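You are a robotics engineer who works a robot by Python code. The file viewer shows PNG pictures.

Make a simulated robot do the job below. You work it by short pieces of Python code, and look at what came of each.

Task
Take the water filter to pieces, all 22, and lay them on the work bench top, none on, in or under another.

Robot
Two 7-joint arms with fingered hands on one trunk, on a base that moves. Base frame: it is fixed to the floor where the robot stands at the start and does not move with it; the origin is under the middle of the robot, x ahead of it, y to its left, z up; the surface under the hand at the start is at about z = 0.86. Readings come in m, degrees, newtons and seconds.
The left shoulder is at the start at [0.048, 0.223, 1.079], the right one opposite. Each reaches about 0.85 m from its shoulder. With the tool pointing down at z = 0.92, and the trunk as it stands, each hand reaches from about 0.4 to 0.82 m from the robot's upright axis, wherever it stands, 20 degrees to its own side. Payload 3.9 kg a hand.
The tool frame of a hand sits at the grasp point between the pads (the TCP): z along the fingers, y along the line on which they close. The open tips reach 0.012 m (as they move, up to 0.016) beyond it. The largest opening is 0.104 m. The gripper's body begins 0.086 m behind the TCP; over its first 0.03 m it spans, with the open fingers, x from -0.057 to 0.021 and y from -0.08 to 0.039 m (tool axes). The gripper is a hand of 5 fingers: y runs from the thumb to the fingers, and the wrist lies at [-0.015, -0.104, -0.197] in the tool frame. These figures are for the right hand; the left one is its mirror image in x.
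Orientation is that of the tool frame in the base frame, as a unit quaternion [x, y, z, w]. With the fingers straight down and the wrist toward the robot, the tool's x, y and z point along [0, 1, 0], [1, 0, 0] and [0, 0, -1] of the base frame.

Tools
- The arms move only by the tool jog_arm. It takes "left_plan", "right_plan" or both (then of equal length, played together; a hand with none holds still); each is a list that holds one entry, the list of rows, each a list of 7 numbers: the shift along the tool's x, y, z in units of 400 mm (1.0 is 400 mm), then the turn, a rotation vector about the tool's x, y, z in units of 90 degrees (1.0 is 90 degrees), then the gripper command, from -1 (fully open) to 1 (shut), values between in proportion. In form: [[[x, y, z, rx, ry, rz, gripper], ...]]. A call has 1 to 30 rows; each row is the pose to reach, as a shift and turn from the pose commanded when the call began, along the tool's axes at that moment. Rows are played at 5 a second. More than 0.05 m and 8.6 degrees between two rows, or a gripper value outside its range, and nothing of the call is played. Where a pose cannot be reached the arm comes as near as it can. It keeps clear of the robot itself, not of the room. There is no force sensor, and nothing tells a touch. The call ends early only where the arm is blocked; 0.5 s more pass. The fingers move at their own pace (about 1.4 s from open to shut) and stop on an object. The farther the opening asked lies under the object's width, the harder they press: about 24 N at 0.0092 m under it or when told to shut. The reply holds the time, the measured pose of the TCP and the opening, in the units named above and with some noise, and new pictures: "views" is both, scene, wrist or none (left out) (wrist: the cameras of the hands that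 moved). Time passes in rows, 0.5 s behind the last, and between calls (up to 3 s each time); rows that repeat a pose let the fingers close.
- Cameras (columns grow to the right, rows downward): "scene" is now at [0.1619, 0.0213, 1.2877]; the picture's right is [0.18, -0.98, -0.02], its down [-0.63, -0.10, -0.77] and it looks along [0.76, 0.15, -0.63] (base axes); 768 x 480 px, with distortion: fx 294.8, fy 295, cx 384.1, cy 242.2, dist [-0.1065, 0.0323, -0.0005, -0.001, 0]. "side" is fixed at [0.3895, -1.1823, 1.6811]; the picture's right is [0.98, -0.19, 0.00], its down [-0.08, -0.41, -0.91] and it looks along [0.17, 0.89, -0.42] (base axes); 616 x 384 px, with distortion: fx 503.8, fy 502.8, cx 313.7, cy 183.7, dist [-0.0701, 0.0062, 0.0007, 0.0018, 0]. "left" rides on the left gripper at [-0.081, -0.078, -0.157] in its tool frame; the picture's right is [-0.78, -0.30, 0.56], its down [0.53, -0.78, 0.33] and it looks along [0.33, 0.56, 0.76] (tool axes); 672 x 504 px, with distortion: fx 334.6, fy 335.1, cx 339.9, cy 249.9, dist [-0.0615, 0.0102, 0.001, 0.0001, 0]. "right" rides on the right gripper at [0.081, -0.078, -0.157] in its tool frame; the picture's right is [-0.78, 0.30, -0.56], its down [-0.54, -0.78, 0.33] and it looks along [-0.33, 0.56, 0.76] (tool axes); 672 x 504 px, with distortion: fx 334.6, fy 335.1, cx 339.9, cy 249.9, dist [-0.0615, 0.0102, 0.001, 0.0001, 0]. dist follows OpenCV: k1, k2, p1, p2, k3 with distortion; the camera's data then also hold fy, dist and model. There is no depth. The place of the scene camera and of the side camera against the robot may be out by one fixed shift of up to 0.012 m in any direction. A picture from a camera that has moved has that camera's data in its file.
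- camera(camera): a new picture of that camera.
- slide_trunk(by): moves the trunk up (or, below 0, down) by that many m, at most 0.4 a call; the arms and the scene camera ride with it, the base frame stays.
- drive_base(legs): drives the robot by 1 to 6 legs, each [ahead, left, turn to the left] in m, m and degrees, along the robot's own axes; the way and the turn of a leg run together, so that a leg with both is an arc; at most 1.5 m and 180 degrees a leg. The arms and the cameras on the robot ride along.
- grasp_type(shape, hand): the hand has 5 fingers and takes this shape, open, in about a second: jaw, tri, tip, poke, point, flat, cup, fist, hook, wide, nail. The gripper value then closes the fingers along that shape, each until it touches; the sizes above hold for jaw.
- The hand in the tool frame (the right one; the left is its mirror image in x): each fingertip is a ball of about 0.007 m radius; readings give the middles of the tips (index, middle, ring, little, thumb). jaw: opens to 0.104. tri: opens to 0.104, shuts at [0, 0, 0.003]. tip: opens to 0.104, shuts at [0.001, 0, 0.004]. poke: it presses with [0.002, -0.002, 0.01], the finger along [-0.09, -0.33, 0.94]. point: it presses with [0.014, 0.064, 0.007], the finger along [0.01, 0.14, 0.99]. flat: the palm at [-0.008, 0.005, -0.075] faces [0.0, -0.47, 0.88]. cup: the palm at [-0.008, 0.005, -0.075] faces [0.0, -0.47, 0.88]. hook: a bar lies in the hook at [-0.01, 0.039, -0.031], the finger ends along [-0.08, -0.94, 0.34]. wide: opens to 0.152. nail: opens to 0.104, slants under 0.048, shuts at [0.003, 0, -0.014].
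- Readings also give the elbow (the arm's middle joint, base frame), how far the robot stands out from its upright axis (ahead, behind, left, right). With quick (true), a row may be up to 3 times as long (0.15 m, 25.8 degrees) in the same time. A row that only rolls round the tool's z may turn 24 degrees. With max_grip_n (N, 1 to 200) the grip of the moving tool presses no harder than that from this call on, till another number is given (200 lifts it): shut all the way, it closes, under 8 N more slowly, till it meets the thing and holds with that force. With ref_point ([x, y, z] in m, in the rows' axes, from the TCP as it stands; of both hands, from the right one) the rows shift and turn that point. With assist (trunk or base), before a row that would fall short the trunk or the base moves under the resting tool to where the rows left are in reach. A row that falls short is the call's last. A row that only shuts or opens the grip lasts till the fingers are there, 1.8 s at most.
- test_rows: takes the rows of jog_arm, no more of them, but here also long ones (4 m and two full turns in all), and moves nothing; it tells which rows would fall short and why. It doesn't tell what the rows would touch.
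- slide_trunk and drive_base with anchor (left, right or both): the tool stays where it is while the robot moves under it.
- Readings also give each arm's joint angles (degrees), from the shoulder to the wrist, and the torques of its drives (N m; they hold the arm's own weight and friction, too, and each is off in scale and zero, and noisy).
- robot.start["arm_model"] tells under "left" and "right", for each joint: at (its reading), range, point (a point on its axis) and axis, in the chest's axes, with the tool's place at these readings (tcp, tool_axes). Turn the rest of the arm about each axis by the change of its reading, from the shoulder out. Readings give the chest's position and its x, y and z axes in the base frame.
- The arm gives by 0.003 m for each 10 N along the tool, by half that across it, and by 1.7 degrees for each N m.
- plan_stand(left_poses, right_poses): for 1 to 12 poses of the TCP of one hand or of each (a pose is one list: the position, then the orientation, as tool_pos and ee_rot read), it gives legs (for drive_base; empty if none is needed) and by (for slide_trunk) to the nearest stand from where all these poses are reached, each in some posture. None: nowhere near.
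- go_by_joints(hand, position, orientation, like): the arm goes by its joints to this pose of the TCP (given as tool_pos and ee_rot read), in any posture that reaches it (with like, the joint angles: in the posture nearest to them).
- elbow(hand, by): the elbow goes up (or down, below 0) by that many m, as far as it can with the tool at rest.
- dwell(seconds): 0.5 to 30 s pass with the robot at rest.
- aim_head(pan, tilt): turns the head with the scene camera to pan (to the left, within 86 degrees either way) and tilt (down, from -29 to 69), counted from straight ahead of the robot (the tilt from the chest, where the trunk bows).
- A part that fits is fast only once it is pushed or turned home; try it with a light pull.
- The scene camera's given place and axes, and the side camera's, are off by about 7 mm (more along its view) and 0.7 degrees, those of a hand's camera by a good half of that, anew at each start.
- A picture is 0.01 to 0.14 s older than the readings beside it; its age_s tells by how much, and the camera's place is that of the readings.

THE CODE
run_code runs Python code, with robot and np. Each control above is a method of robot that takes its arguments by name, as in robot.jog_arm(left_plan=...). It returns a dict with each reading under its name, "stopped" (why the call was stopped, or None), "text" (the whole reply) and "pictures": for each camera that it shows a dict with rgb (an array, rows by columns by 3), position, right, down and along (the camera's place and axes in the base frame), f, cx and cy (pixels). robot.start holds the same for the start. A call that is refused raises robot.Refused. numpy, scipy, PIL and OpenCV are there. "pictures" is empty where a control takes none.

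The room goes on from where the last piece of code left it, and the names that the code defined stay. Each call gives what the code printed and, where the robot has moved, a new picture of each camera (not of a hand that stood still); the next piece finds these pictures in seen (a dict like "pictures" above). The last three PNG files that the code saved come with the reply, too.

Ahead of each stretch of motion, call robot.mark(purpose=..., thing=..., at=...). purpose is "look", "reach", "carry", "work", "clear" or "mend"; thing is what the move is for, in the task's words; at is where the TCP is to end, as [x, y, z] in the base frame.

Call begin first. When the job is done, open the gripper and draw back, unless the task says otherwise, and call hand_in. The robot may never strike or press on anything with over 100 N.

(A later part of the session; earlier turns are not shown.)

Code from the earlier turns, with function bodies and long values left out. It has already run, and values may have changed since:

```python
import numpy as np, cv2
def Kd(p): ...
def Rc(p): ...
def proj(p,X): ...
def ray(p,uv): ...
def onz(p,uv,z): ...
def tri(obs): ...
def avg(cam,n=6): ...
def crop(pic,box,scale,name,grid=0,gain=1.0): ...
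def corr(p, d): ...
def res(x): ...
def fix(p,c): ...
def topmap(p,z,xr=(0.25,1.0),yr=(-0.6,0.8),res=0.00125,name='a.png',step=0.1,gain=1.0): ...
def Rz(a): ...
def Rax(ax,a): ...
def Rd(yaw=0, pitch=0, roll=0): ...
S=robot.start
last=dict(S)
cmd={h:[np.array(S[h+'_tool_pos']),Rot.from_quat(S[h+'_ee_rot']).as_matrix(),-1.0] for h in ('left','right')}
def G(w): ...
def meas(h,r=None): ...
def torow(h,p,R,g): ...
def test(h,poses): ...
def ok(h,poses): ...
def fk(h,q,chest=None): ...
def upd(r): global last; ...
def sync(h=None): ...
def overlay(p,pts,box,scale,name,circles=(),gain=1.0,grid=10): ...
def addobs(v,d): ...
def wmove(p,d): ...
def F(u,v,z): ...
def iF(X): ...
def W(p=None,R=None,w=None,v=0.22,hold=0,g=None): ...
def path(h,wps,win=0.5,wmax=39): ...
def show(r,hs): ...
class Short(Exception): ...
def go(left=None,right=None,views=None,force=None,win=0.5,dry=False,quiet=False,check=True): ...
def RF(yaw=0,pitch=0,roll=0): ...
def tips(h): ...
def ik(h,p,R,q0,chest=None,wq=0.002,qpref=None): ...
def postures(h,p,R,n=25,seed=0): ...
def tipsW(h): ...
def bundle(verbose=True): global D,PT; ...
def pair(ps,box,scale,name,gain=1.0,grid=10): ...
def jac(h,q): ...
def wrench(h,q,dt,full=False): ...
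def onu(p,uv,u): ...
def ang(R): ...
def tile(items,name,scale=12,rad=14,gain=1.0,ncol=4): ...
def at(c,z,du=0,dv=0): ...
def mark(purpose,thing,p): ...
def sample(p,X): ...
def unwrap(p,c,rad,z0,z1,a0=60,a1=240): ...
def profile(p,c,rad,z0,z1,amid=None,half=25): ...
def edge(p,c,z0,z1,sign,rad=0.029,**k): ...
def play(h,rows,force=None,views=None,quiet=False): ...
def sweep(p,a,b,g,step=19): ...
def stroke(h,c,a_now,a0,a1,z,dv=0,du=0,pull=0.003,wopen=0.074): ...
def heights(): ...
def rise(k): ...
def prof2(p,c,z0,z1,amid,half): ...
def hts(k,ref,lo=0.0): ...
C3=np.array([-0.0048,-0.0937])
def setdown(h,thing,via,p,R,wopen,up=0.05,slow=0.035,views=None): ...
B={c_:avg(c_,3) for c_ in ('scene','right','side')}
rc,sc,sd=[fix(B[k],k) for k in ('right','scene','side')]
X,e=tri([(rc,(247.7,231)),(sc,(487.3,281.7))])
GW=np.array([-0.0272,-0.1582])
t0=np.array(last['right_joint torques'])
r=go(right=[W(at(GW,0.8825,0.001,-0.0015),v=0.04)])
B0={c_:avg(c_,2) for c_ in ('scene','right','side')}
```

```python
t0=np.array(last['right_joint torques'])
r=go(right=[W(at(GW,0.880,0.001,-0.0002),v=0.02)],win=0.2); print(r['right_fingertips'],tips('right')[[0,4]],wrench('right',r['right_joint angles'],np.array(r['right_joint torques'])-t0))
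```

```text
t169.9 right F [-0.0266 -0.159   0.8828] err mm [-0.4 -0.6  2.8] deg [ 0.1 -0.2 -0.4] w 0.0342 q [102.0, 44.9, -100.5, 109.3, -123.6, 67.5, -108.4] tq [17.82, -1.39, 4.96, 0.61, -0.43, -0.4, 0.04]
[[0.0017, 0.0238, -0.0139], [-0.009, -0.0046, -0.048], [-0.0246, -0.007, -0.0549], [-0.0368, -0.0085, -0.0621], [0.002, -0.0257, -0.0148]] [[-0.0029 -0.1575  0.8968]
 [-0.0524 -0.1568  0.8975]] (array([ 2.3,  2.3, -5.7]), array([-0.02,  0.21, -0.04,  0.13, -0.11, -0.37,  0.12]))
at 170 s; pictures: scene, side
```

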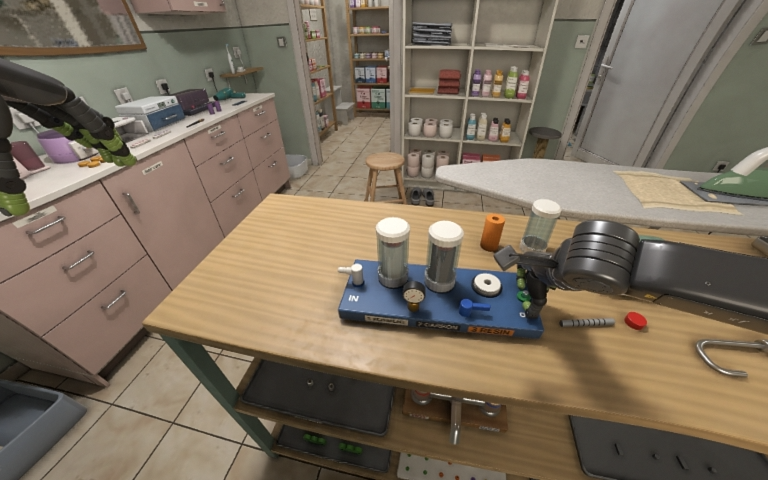

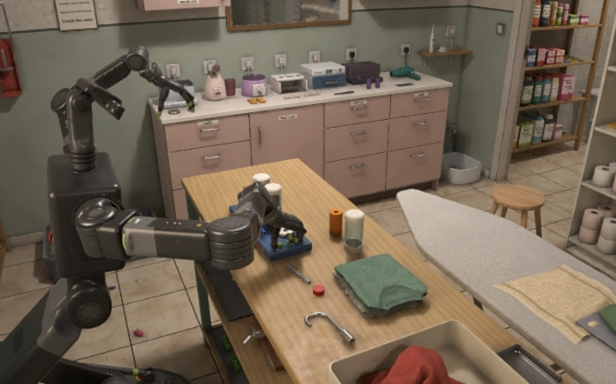

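```python
r=play('right',[(cmd['right'][0],cmd['right'][1],1.0)],force=5); print(r['right_fingertips'])
B0={c_:avg(c_,1) for c_ in ('right',)}
mark('carry','green washer of the outlet',F(-0.13,-0.25,0.853))
r=go(right=[W(at(GW,0.905,0.001,-0.0002),v=0.035)]); print(r['right_fingertips'])
B1={c_:avg(c_,2) for c_ in ('scene','right','side')}
pair([B0['right'],B1['right']],(290,230,410,380),5,'a.png',1.3)
crop(B1['side'],(265,210,315,255),16,'b.png',5,1.3)
```

```text
t170.9 right F [-0.0265 -0.1584  0.8836] err mm [-0.3  0.   3.6] deg [ 0.  -0.2 -0.1] w 0.0199 q [102.0, 44.9, -100.5, 109.2, -123.6, 67.5, -108.3] tq [17.75, -0.84, 4.84, 0.35, -0.03, -0.03, -0.06]
[[0.0026, 0.0163, -0.0134], [-0.009, -0.0046, -0.048], [-0.0246, -0.007, -0.0549], [-0.0368, -0.0085, -0.0621], [0.0023, -0.0191, -0.0152]]
t172.4 right F [-0.0268 -0.1589  0.9087] err mm [-0.6 -0.5  3.7] deg [-0.1 -0.1 -0.1] w 0.0179 q [104.5, 45.1, -99.0, 109.4, -120.2, 69.5, -110.2] tq [20.59, -0.91, 6.28, 0.46, -0.64, -0.33, 0.0]
[[0.0026, 0.0163, -0.0134], [-0.0092, -0.0027, -0.0537], [-0.0251, -0.0055, -0.0622], [-0.0361, -0.0072, -0.0669], [0.0035, -0.0175, -0.0152]]
at 172 s; pictures: scene, right, side, a.png, b.png
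```

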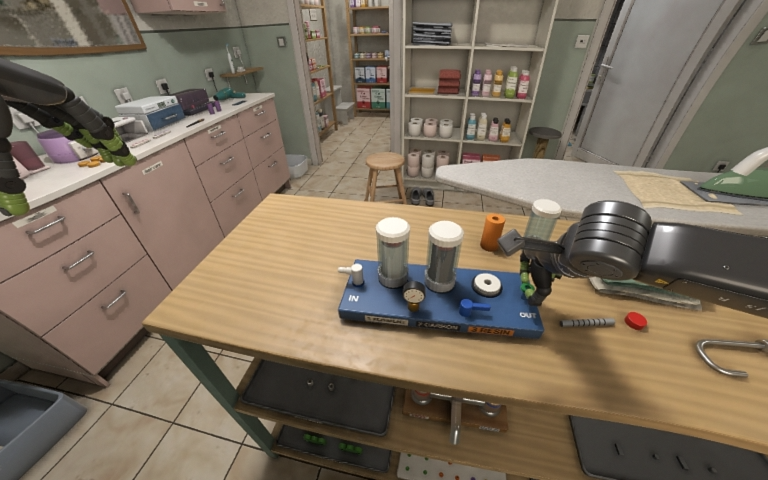

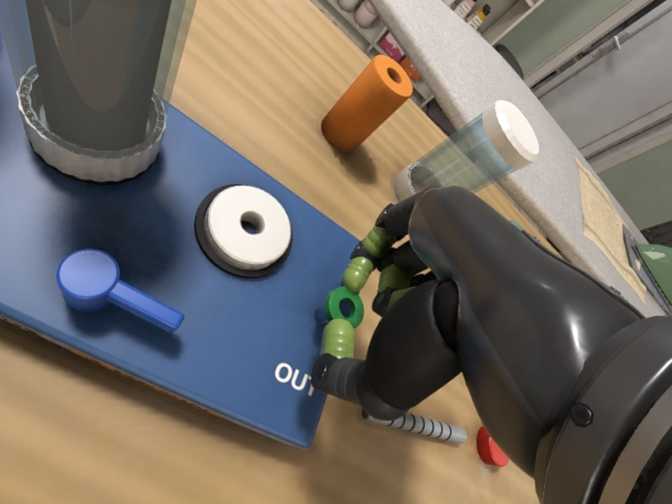

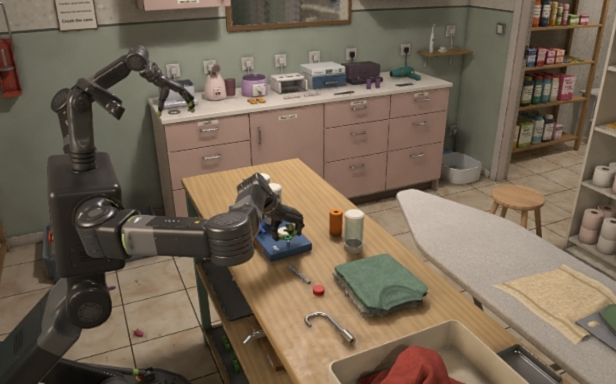

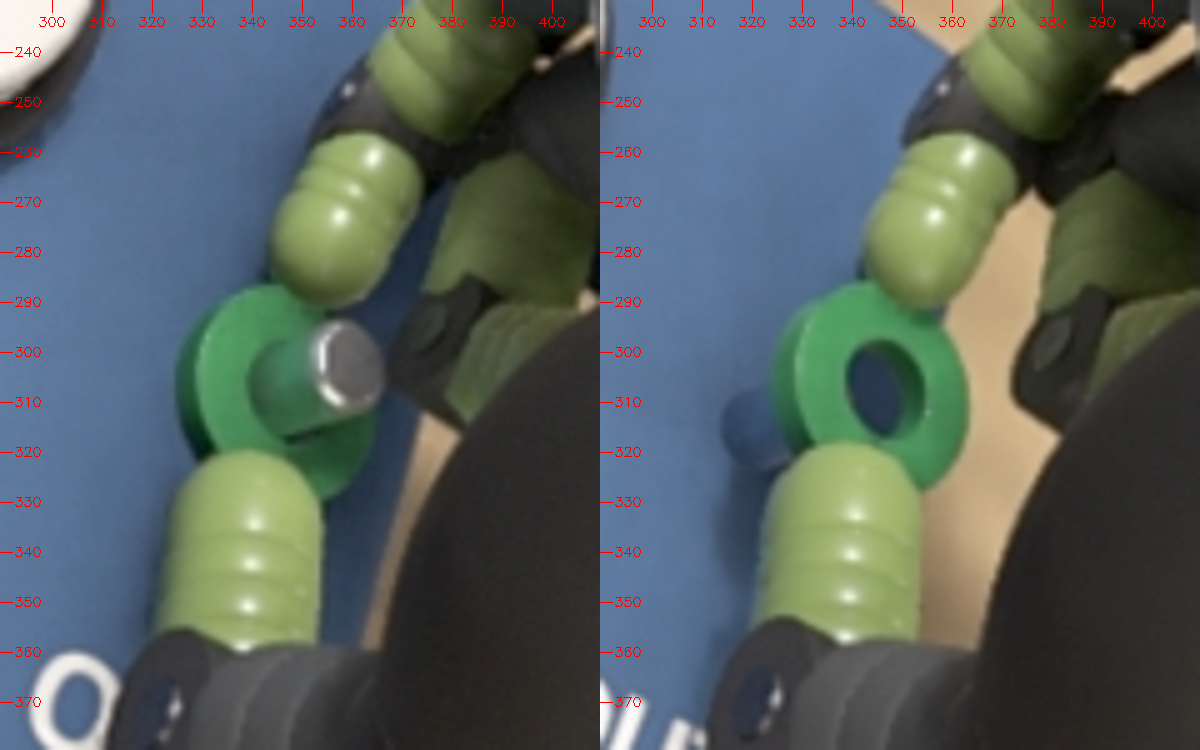

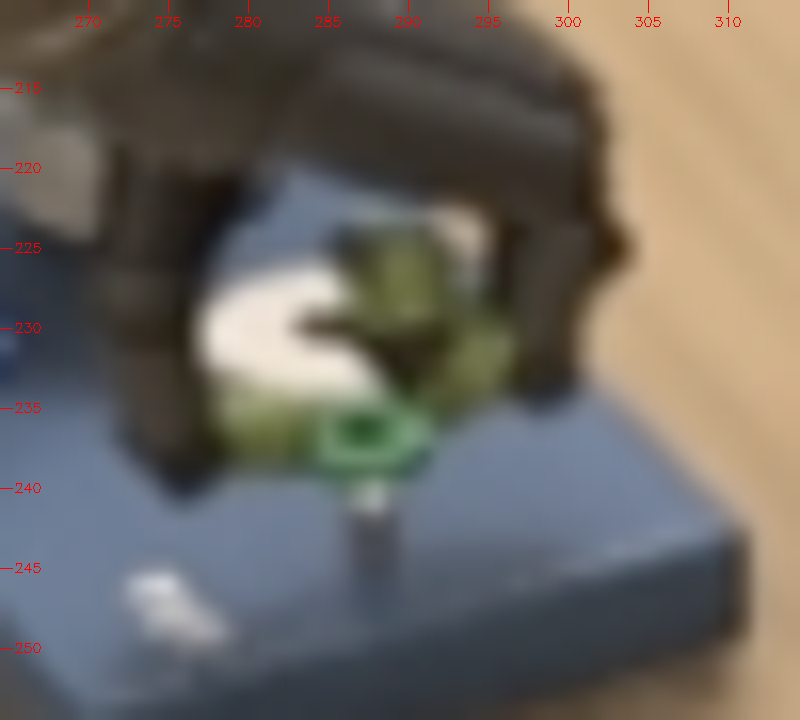

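```python
def trim(h,k=0.7):
    e=meas(h)[0]-cmd[h][0]; cmd[h][0]=cmd[h][0]+k*e
trim('right',0.8)
r=setdown('right','green washer of the outlet',[W(F(-0.04,-0.175,0.925),v=0.12)],F(-0.13,-0.25,0.852),RF(0),0.034,slow=0.03)
print(tips('right')[[0,4]])
r=go(right=[W(w=0.036,hold=0.5),W(F(-0.13,-0.25,0.89),v=0.12)],quiet=True); trim('right')
mark('reach','black seal of column 3',at(C3,0.90))
r=go(right=[W(F(-0.08,-0.19,0.955),RF(15),w=0.072),W(at(C3,0.95),RF(30)),W(at(C3,0.925),v=0.08)]); trim('right')
print(r['right_fingertips'],tips('right')[[0,4]])
B={c_:avg(c_,3) for c_ in ('scene','right','side')}
overlay(fix(B['right'],'right'),tipsW('right')[[0,4]],(240,200,430,420),5,'a.png',[(at(C3,0.894),0.029),(at(C3,0.9025),0.024)],1.3)
overlay(fix(B['side'],'side'),tipsW('right')[[0,4]],(260,200,315,260),16,'b.png',[],1.3)
```

```text
t174.6 right F [-0.1322 -0.2497  0.8522] err mm [-2.2  0.3  0.2] deg [ 0.1 -0.2 -0.1] w 0.0187 q [98.1, 70.0, -102.5, 130.3, -131.7, 64.6, -110.4] tq [10.13, -0.09, 3.72, 1.12, -0.18, -0.17, 0.0]
[[-0.1158 -0.2474  0.8663]
 [-0.1497 -0.2462  0.8673]]
t180.7 right F [-0.0017 -0.0929  0.9216] err mm [ 3.1  0.8 -3.4] deg [-0.2 -0.2  0. ] w 0.0717 q [107.2, 38.5, -98.0, 98.3, -101.9, 55.1, -146.3] tq [22.81, -0.72, 6.64, -0.12, -0.34, -0.74, 0.06]
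[[-0.0005, 0.0428, 0.0036], [-0.0094, -0.0042, -0.0474], [-0.0252, -0.0072, -0.056], [-0.0361, -0.0077, -0.0619], [0.0003, -0.0443, 0.0031]] [[ 0.0357 -0.0719  0.918 ]
 [-0.0402 -0.1148  0.9185]]
at 181 s; pictures: scene, right, side, a.png, b.png
```

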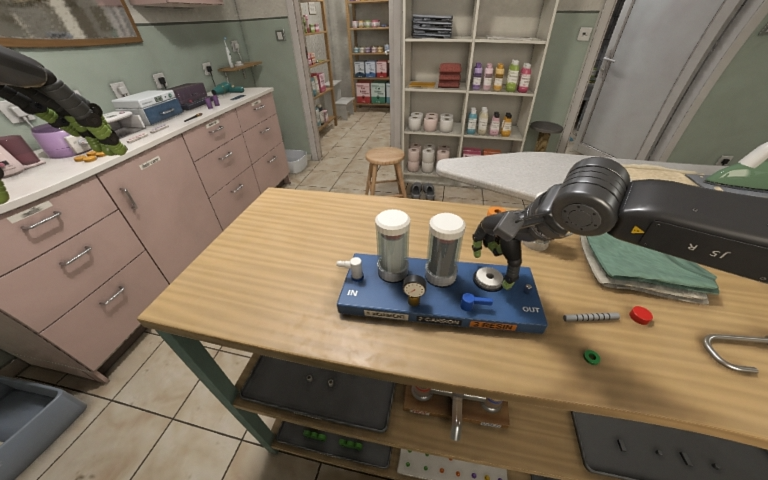

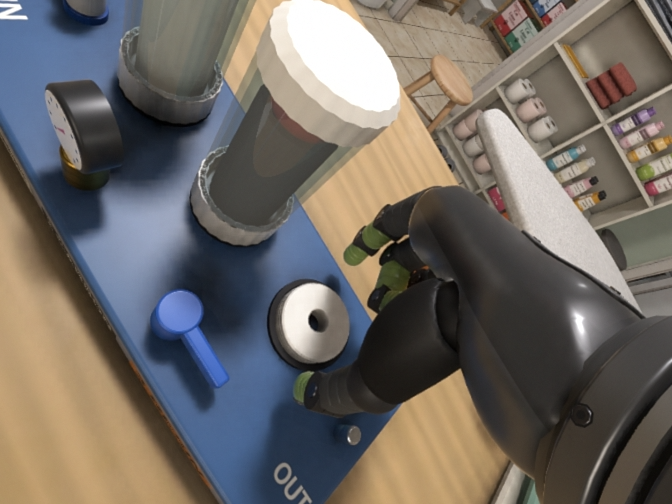

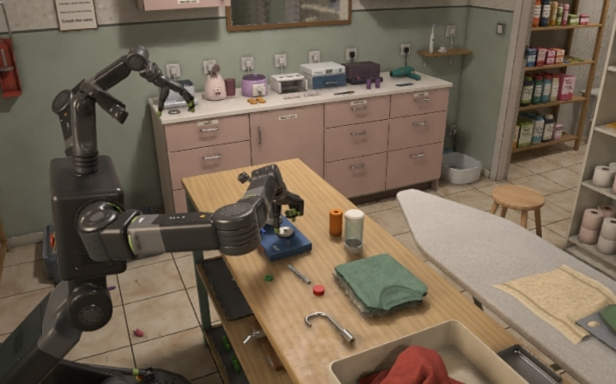

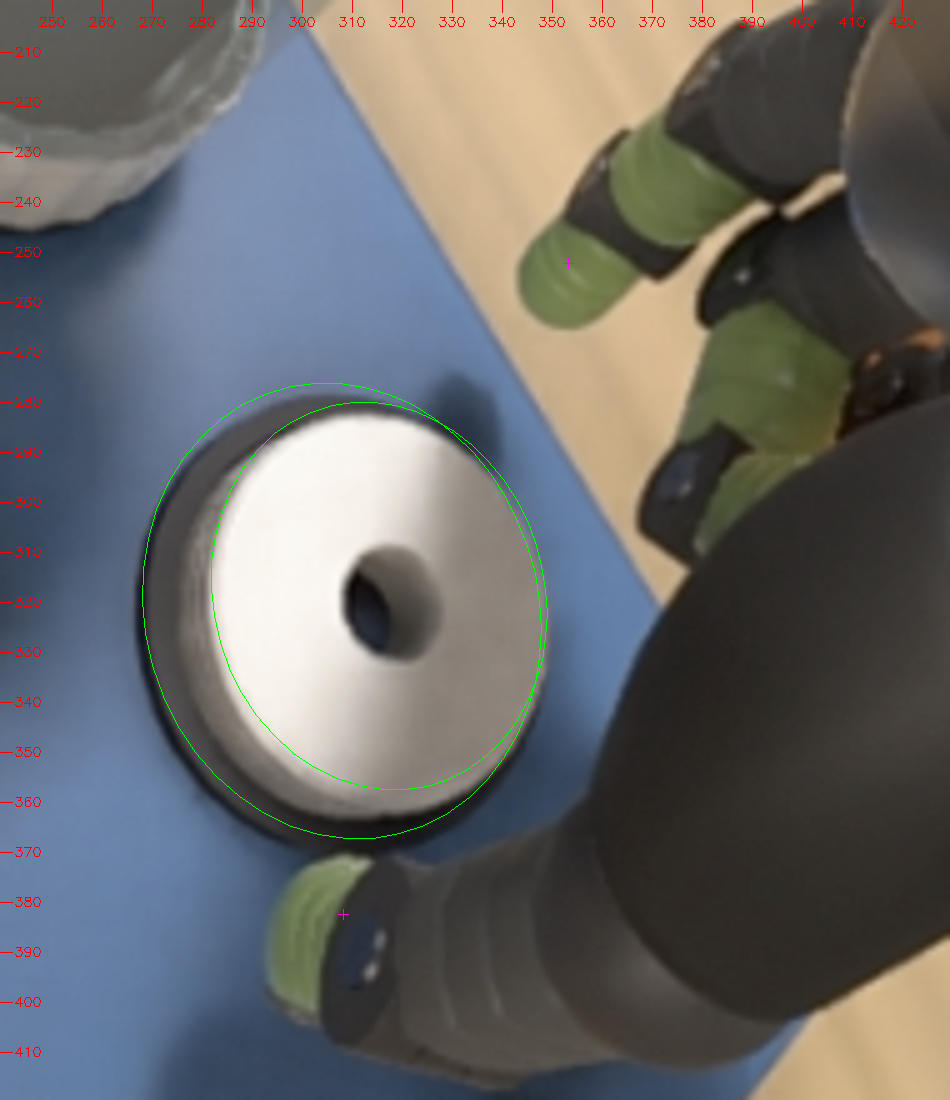

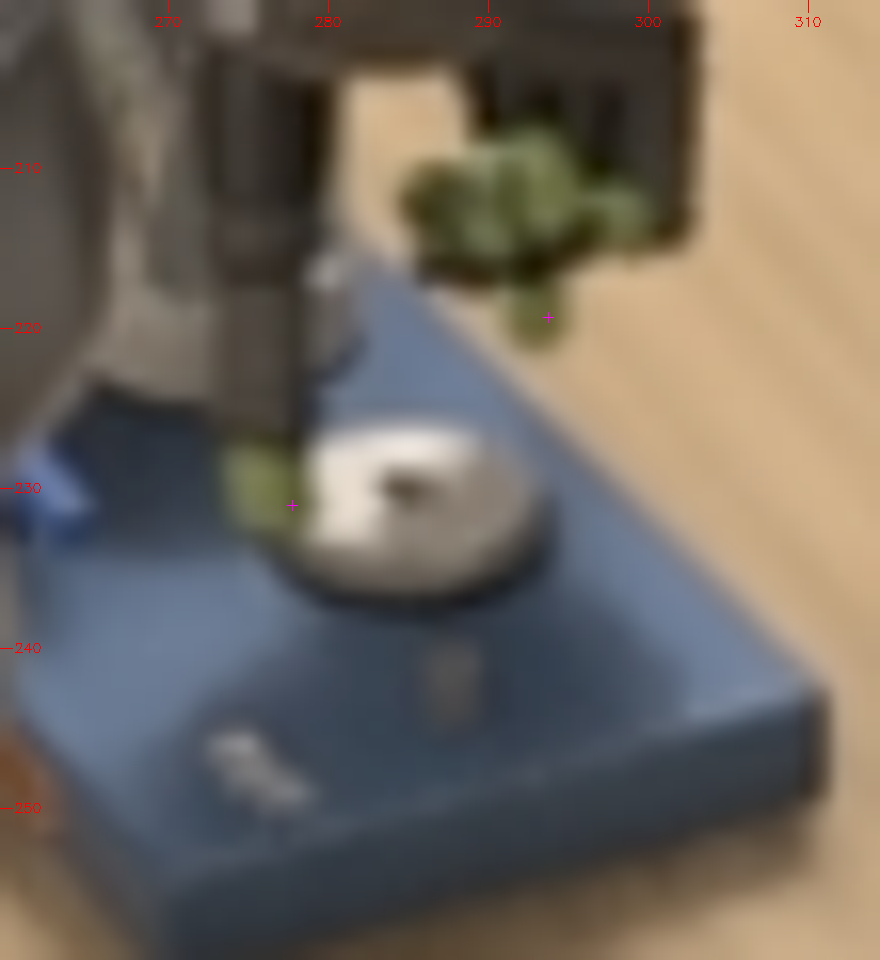

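```python
t0=np.array(last['right_joint torques'])
cS=C3+[-0.0005,-0.0005]
r=go(right=[W(at(cS,0.9003),w=0.068,v=0.04)]); print(r['right_fingertips'],tips('right')[[0,4]],wrench('right',r['right_joint angles'],np.array(r['right_joint torques'])-t0))
```

```text
t182.2 right F [-0.0074 -0.0922  0.901 ] err mm [-2.1  2.   0.7] deg [-0.2 -0.2  0. ] w 0.0689 q [105.2, 39.1, -99.0, 99.8, -105.0, 53.5, -144.3] tq [21.45, -0.32, 6.61, -0.17, -0.41, -0.83, 0.03]
[[-0.0002, 0.0409, 0.0015], [-0.0094, -0.0042, -0.0474], [-0.0254, -0.0067, -0.055], [-0.0361, -0.0077, -0.0619], [0.0011, -0.042, 0.0002]] [[ 0.0281 -0.0719  0.8995]
 [-0.0443 -0.1122  0.9008]] (array([ 0.6,  0. , -1.8]), array([ 0.57, -0.38, -0.64, -0.08,  0.03,  0.2 ,  0.01]))
at 182 s; pictures: scene, right, side
```

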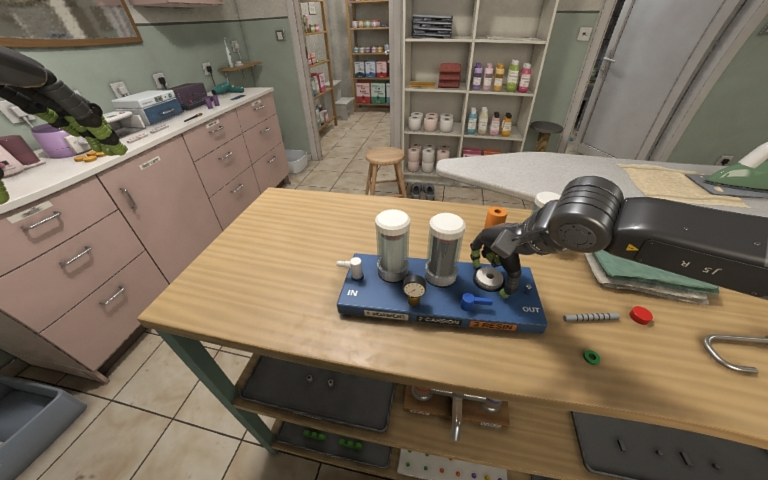

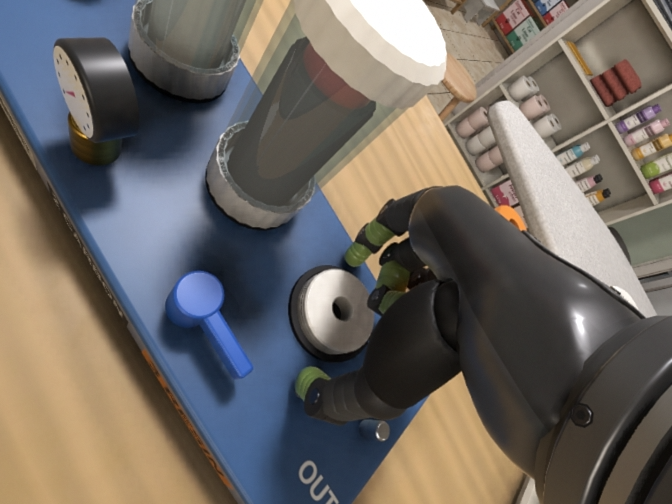

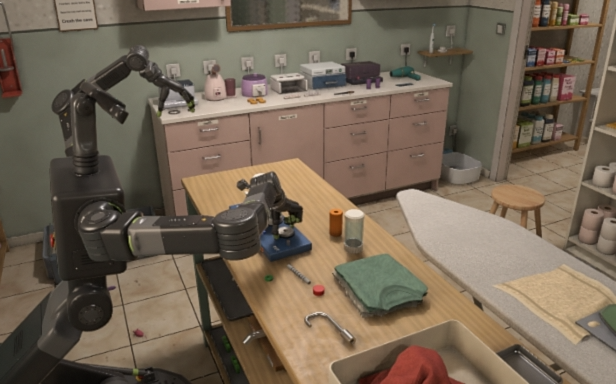

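```python
trim('right',0.8)
t0=np.array(last['right_joint torques'])
r=go(right=[W(at(cS,0.9005),w=0.062,hold=0.5),W(at(cS,0.8935),v=0.025)],win=0.2); print(r['right_fingertips'],tips('right')[[0,4]],wrench('right',r['right_joint angles'],np.array(r['right_joint torques'])-t0))
B={c_:avg(c_,2) for c_ in ('scene','right','side')}
crop(B['right'],(270,220,420,410),5.5,'a.png',10,1.5)
crop(B['scene'],(460,240,530,305),12,'b.png',10,1.5)
```

```text
t184.0 right F [-0.0047 -0.0974  0.8951] err mm [ 0.6 -3.2  1.6] deg [-0.3 -0.  -0.1] w 0.0614 q [104.6, 39.3, -99.1, 99.2, -105.2, 53.0, -145.0] tq [19.65, -1.1, 5.71, 0.33, -0.28, -0.55, 0.01]
[[0.0005, 0.0396, -0.0039], [-0.0094, -0.0042, -0.0474], [-0.0258, -0.0071, -0.0559], [-0.0361, -0.0077, -0.0619], [-0.001, -0.0383, -0.0046]] [[ 0.0294 -0.0772  0.8989]
 [-0.0374 -0.1173  0.8998]] (array([-0.1,  1.4, -3.2]), array([ 0.12,  0.05, -0.19,  0.01,  0.13, -0.24,  0.04]))
at 184 s; pictures: scene, right, side, a.png, b.png
```

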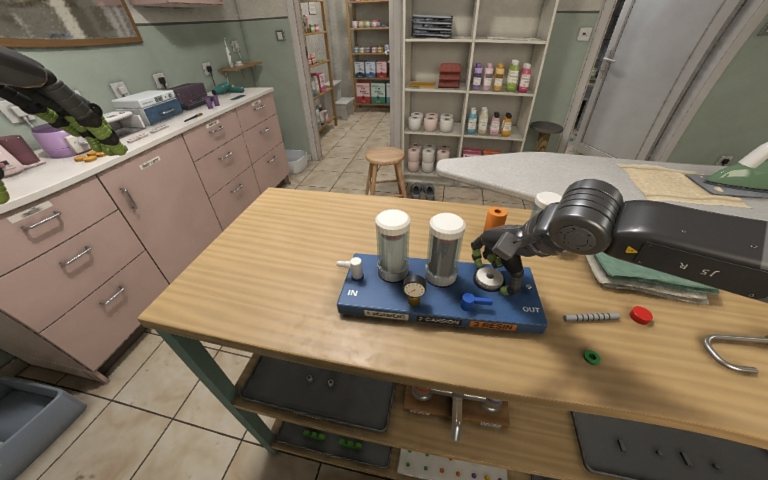

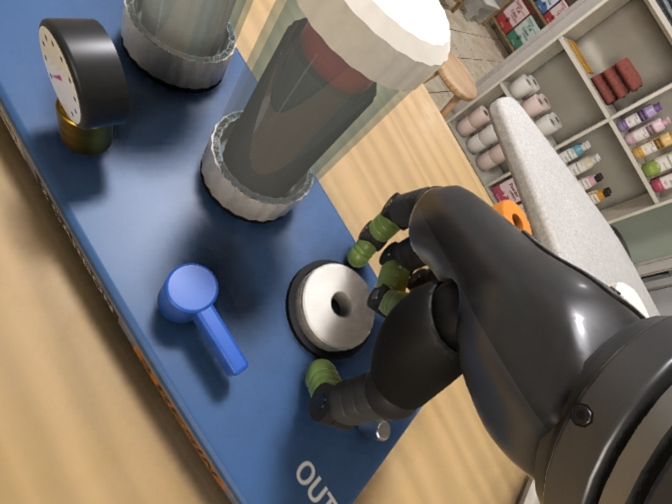

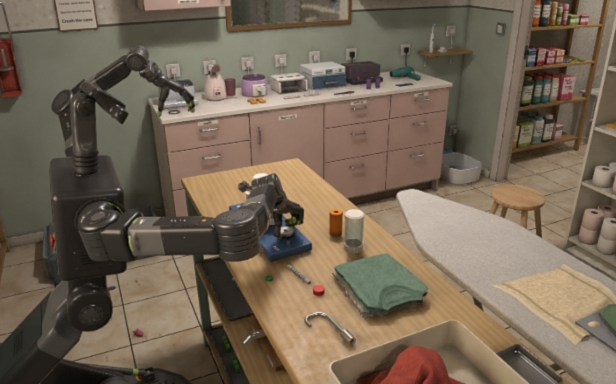

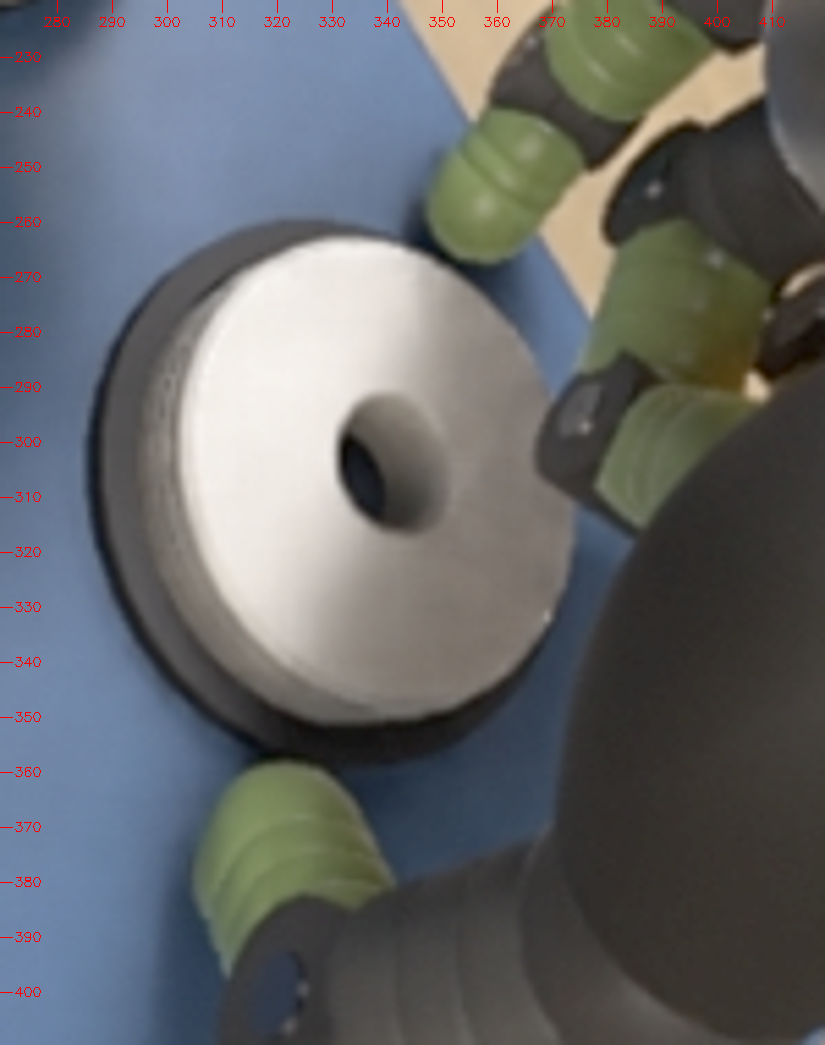

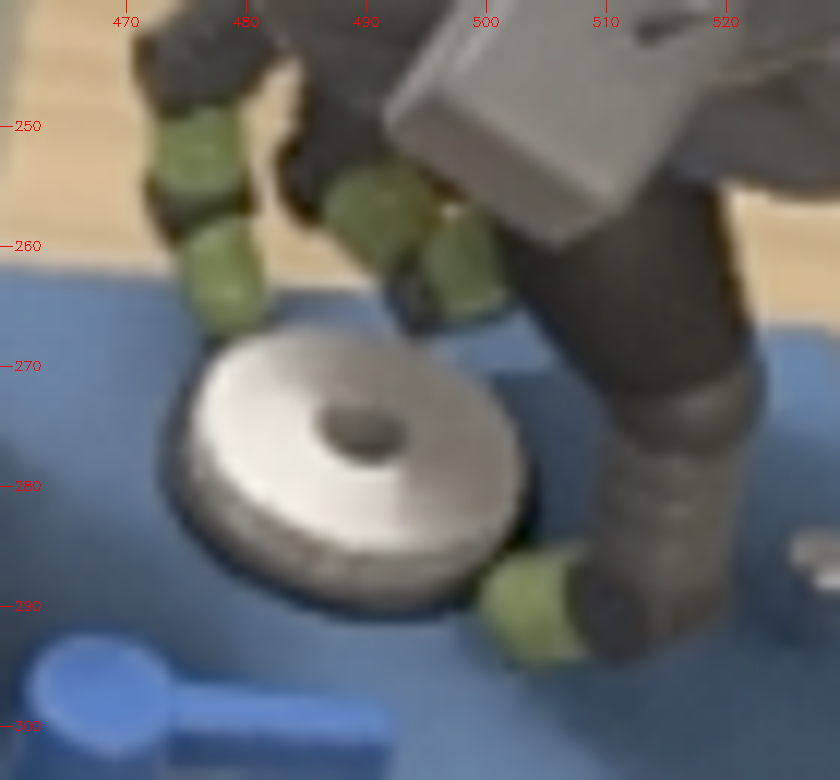

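```python
t0=np.array(last['right_joint torques'])
cS2=cS+[-0.001,0.002]
r=play('right',[(at(cS2,0.8925),RF(30),cmd['right'][2]),(at(cS2,0.8905),RF(30),1.0),(at(cS2,0.890),RF(30),1.0),(at(cS2,0.890),RF(30),1.0)],force=6)
print(r['right_fingertips'],tips('right')[[0,4]],wrench('right',r['right_joint angles'],np.array(r['right_joint torques'])-t0))
B0={c_:avg(c_,2) for c_ in ('scene','right')}
pair([B['right'],B0['right']],(270,220,420,410),4.4,'a.png',1.5)
pair([B['scene'],B0['scene']],(460,240,530,305),9,'b.png',1.5)
```

```text
t185.5 right F [-0.0061 -0.0941  0.8906] err mm [ 0.2 -1.9  0.6] deg [-0.2 -0.2 -0.1] w 0.0484 q [104.2, 39.1, -99.3, 99.6, -106.1, 52.7, -144.1] tq [21.13, -1.1, 6.1, 0.14, -0.31, -0.81, 0.0]
[[-0.0009, 0.0329, -0.0098], [-0.0088, -0.0027, -0.0476], [-0.0258, -0.0071, -0.0559], [-0.037, -0.0074, -0.0629], [0.0012, -0.0281, -0.0155]] [[ 0.0228 -0.0784  0.9004]
 [-0.0311 -0.107   0.9061]] (array([ 0.1, -0.2,  2.1]), array([-0.38,  0.15,  0.47,  0.01, -0.09,  0.1 ,  0.02]))
at 185 s; pictures: scene, right, side, a.png, b.png
```

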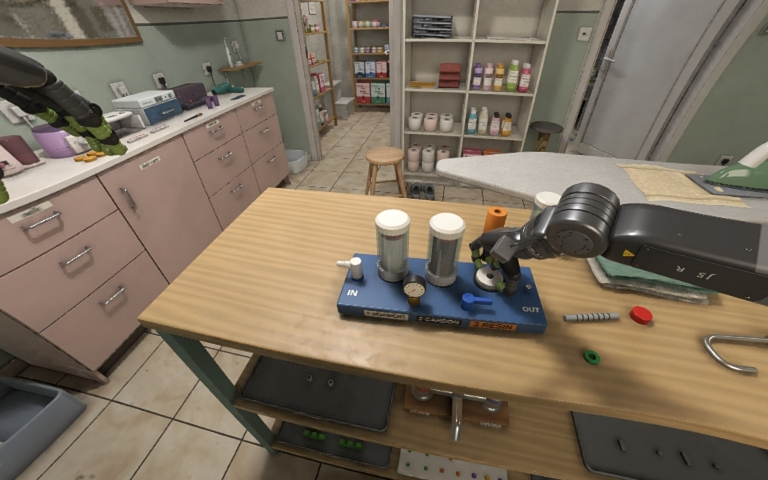

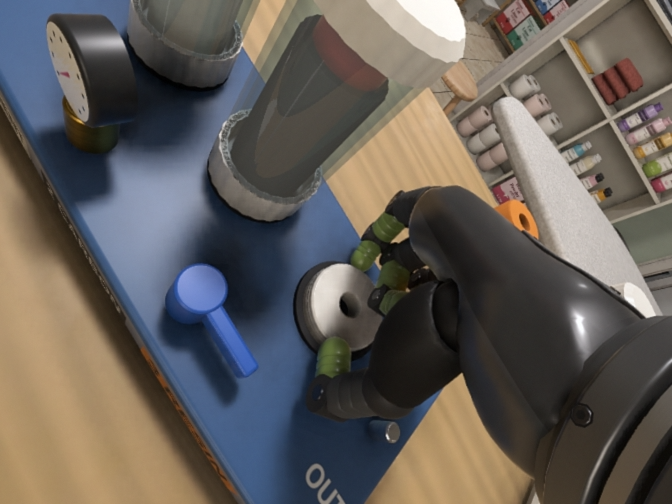

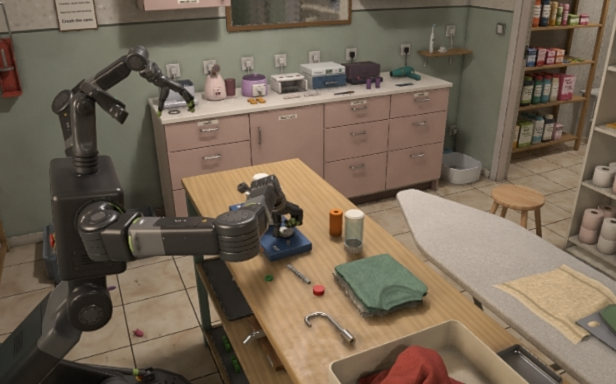

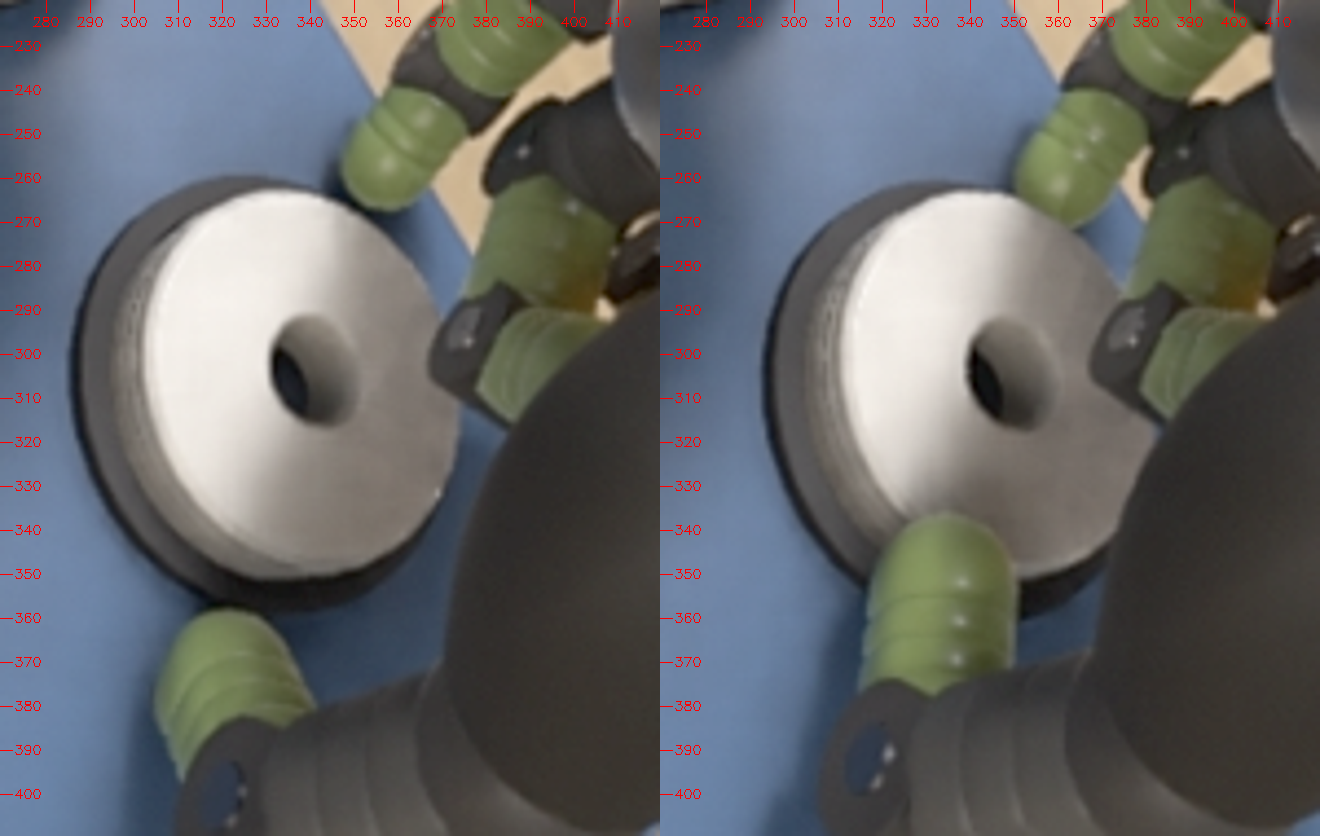

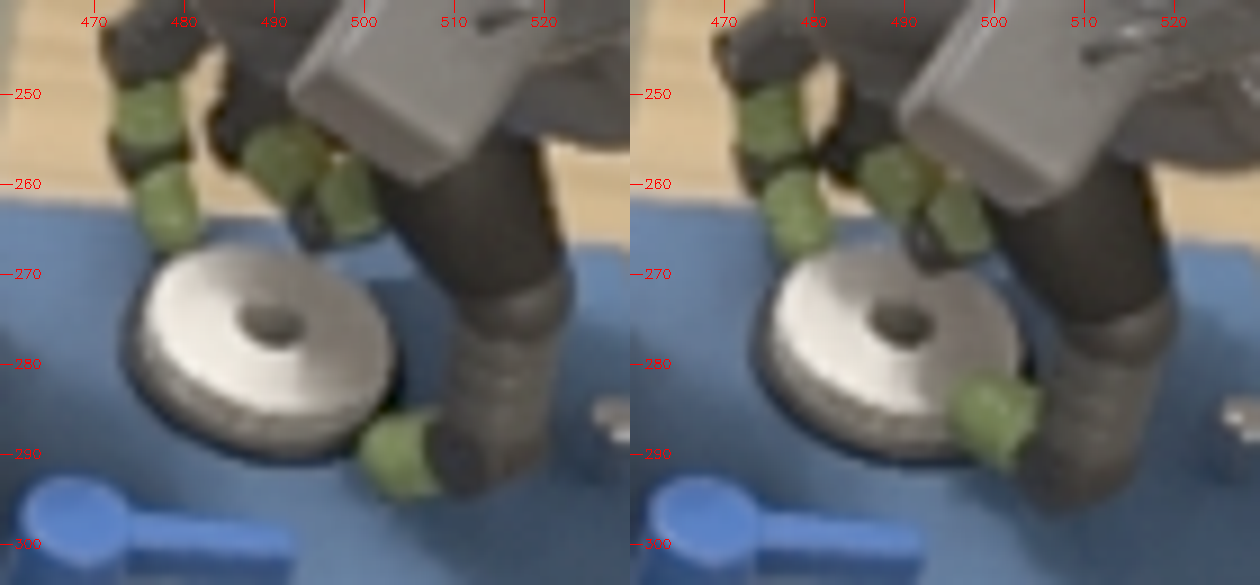

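```python
mark('mend','black seal of column 3',at(cS,0.901))
r=go(right=[W(at(cS2,0.919),w=0.054,v=0.06)],win=0.2,quiet=True)
r=upd(robot.grasp_type(shape='tri',hand='right')); cmd['right'][2]=-1.0
r=go(right=[W(w=0.070,hold=0.4),W(at(cS2,0.906),v=0.04)],win=0.2); t0=np.array(last['right_joint torques']); print(r['right_fingertips'],tips('right')[[0,1,4]])
def avgpose(h,n=6):
    # the hand camera's place gives the tool's, and can be read again and again at rest
    p=avg(h,n); Rt=np.array([p['right'],p['down'],p['along']]).T@CAMR[h].T
    return p['position']-Rt@CAMP[h],Rt,p
CAMP={};CAMR={}
for h in ('left','right'):
    p_,R_=meas(h,S); c_=S['pictures'][h]; CAMP[h]=R_.T@(c_['position']-p_); CAMR[h]=R_.T@np.array([c_['right'],c_['down'],c_['along']]).T; print(CAMP[h].round(4))
P_,R_,pic=avgpose('right'); print(iF(P_).round(4),iF(cmd['right'][0]).round(4))
print([robot.camera(camera='right')['pictures']['right']['position'].tolist() for i in range(4)])
overlay(fix(pic,'right'),tipsW('right')[[0,1,4]],(270,220,420,410),5.5,'a.png',[(at(cS,0.894),0.029),(at(cS,0.9025),0.024)],1.5)
```

```text
t190.1 right F [-0.006  -0.0931  0.9044] err mm [ 0.3 -0.9 -1.6] deg [-0.3 -0.   0. ] w 0.0692 q [105.3, 39.1, -98.2, 99.5, -104.5, 54.3, -144.9] tq [21.0, -0.11, 6.51, 0.05, -0.34, -0.95, 0.0]
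[[0.0091, 0.042, 0.0039], [-0.0088, 0.0425, 0.0037], [-0.0246, -0.0067, -0.0542], [-0.036, -0.0081, -0.062], [0.0004, -0.0436, 0.0034]] [[ 0.0258 -0.0643  0.9003]
 [ 0.0352 -0.0795  0.9006]
 [-0.044  -0.1146  0.9011]]
[-0.0809 -0.0776 -0.1587]
[ 0.0815 -0.0774 -0.1556]
[-0.006  -0.0947  0.9071] [-0.0063 -0.0922  0.906 ]
[[0.4493, 0.1579, 1.0627], [0.4493, 0.1579, 1.0627], [0.4493, 0.1579, 1.0627], [0.4493, 0.1579, 1.0627]]
at 190 s; pictures: scene, right, side, a.png
```

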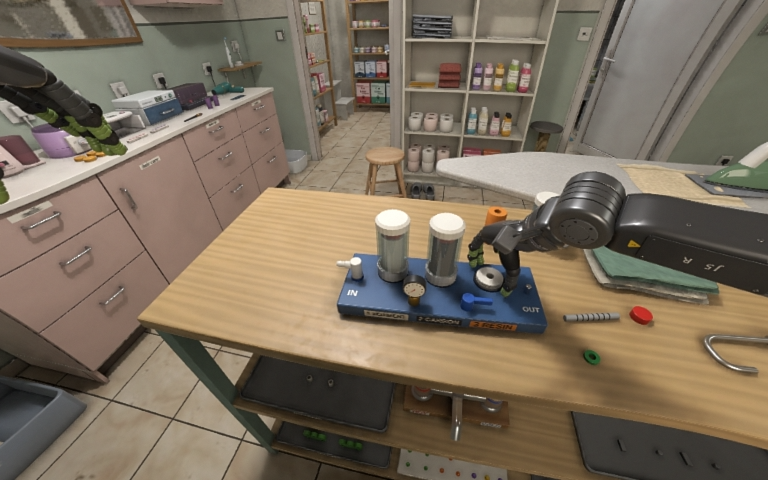

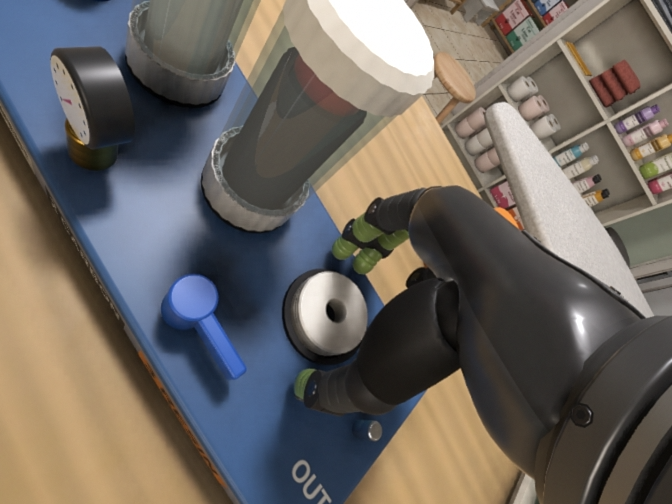

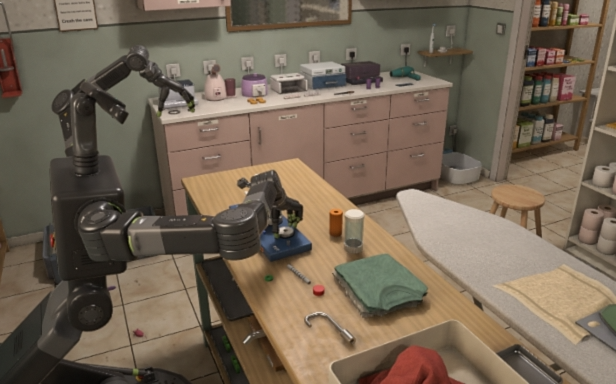

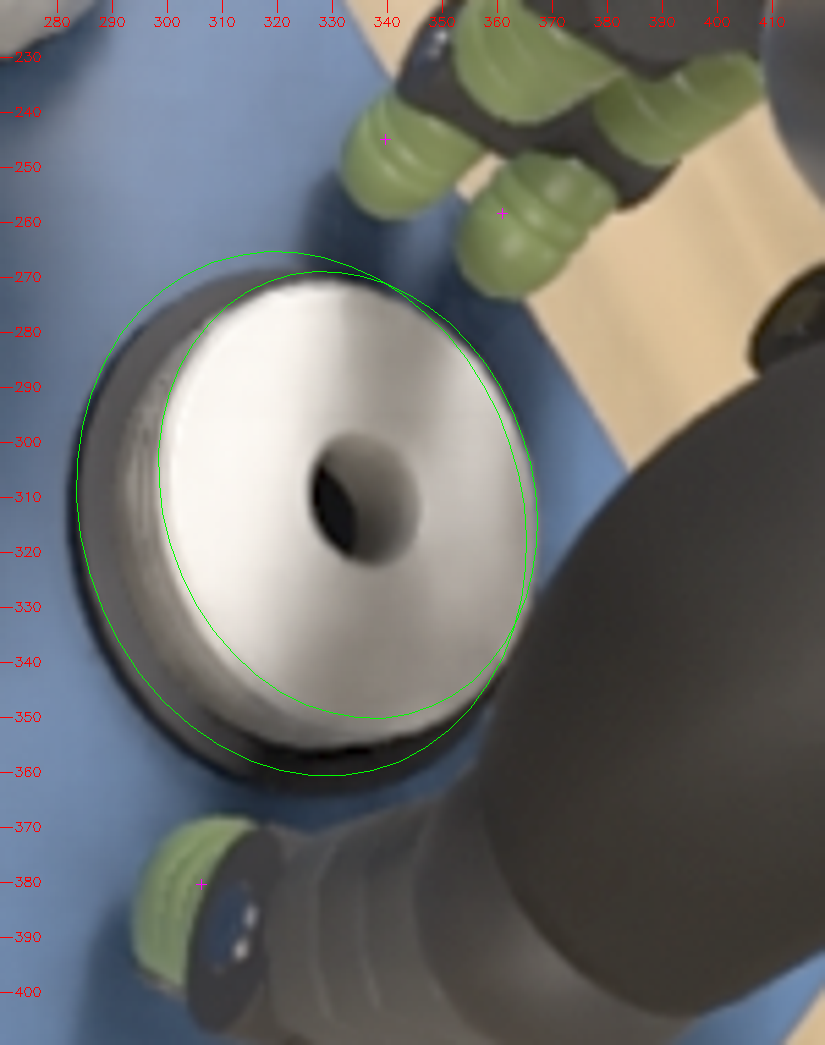

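```python
CAMP={'right':np.array([0.081,-0.078,-0.157]),'left':np.array([-0.081,-0.078,-0.157])}
def fz(h,t0): return wrench(h,last[h+'_joint angles'],np.array(last[h+'_joint torques'])-t0)[0]
r=go(right=[W(at(cS2,0.8995),w=0.064,v=0.02)],win=0.2); print(fz('right',t0),tips('right')[[0,1,4]])
r=play('right',[(cmd['right'][0],cmd['right'][1],1.0)],force=6); print(fz('right',t0),r['right_fingertips'],tips('right')[[0,1,4]])
B0={c_:avg(c_,2) for c_ in ('scene','right')}
pair([pic,B0['right']],(270,220,420,410),4.4,'a.png',1.5)
crop(B0['scene'],(460,240,530,305),12,'b.png',10,1.5)
```

```text
t191.1 right F [-0.0053 -0.094   0.902 ] err mm [ 1.  -1.8  2.5] deg [ 0.  -0.3 -0.1] w 0.0639 q [104.7, 39.1, -98.3, 99.3, -105.2, 53.6, -144.8] tq [18.84, -0.6, 5.1, 0.73, -0.04, -0.3, 0.01]
[-1.4  0.4 -3.5] [[ 0.0242 -0.0668  0.898 ]
 [ 0.0328 -0.0828  0.8985]
 [-0.04   -0.1143  0.8989]]
t191.9 right F [-0.0054 -0.094   0.9022] err mm [ 0.9 -1.8  2.7] deg [ 0.1 -0.1 -0.1] w 0.0529 q [104.8, 39.1, -98.3, 99.3, -105.0, 53.6, -144.9] tq [19.04, -0.85, 5.05, 0.17, -0.1, -0.2, -0.11]
[ 0.2  0.8 -4. ] [[0.0091, 0.0332, 0.0042], [-0.0091, 0.0324, 0.0042], [-0.0241, -0.0068, -0.0546], [-0.0357, -0.0082, -0.0605], [0.0, -0.0345, 0.0026]] [[ 0.0189 -0.0695  0.8981]
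 [ 0.0273 -0.0857  0.8981]
 [-0.0353 -0.1112  0.8995]]
at 192 s; pictures: scene, right, side, a.png, b.png
```

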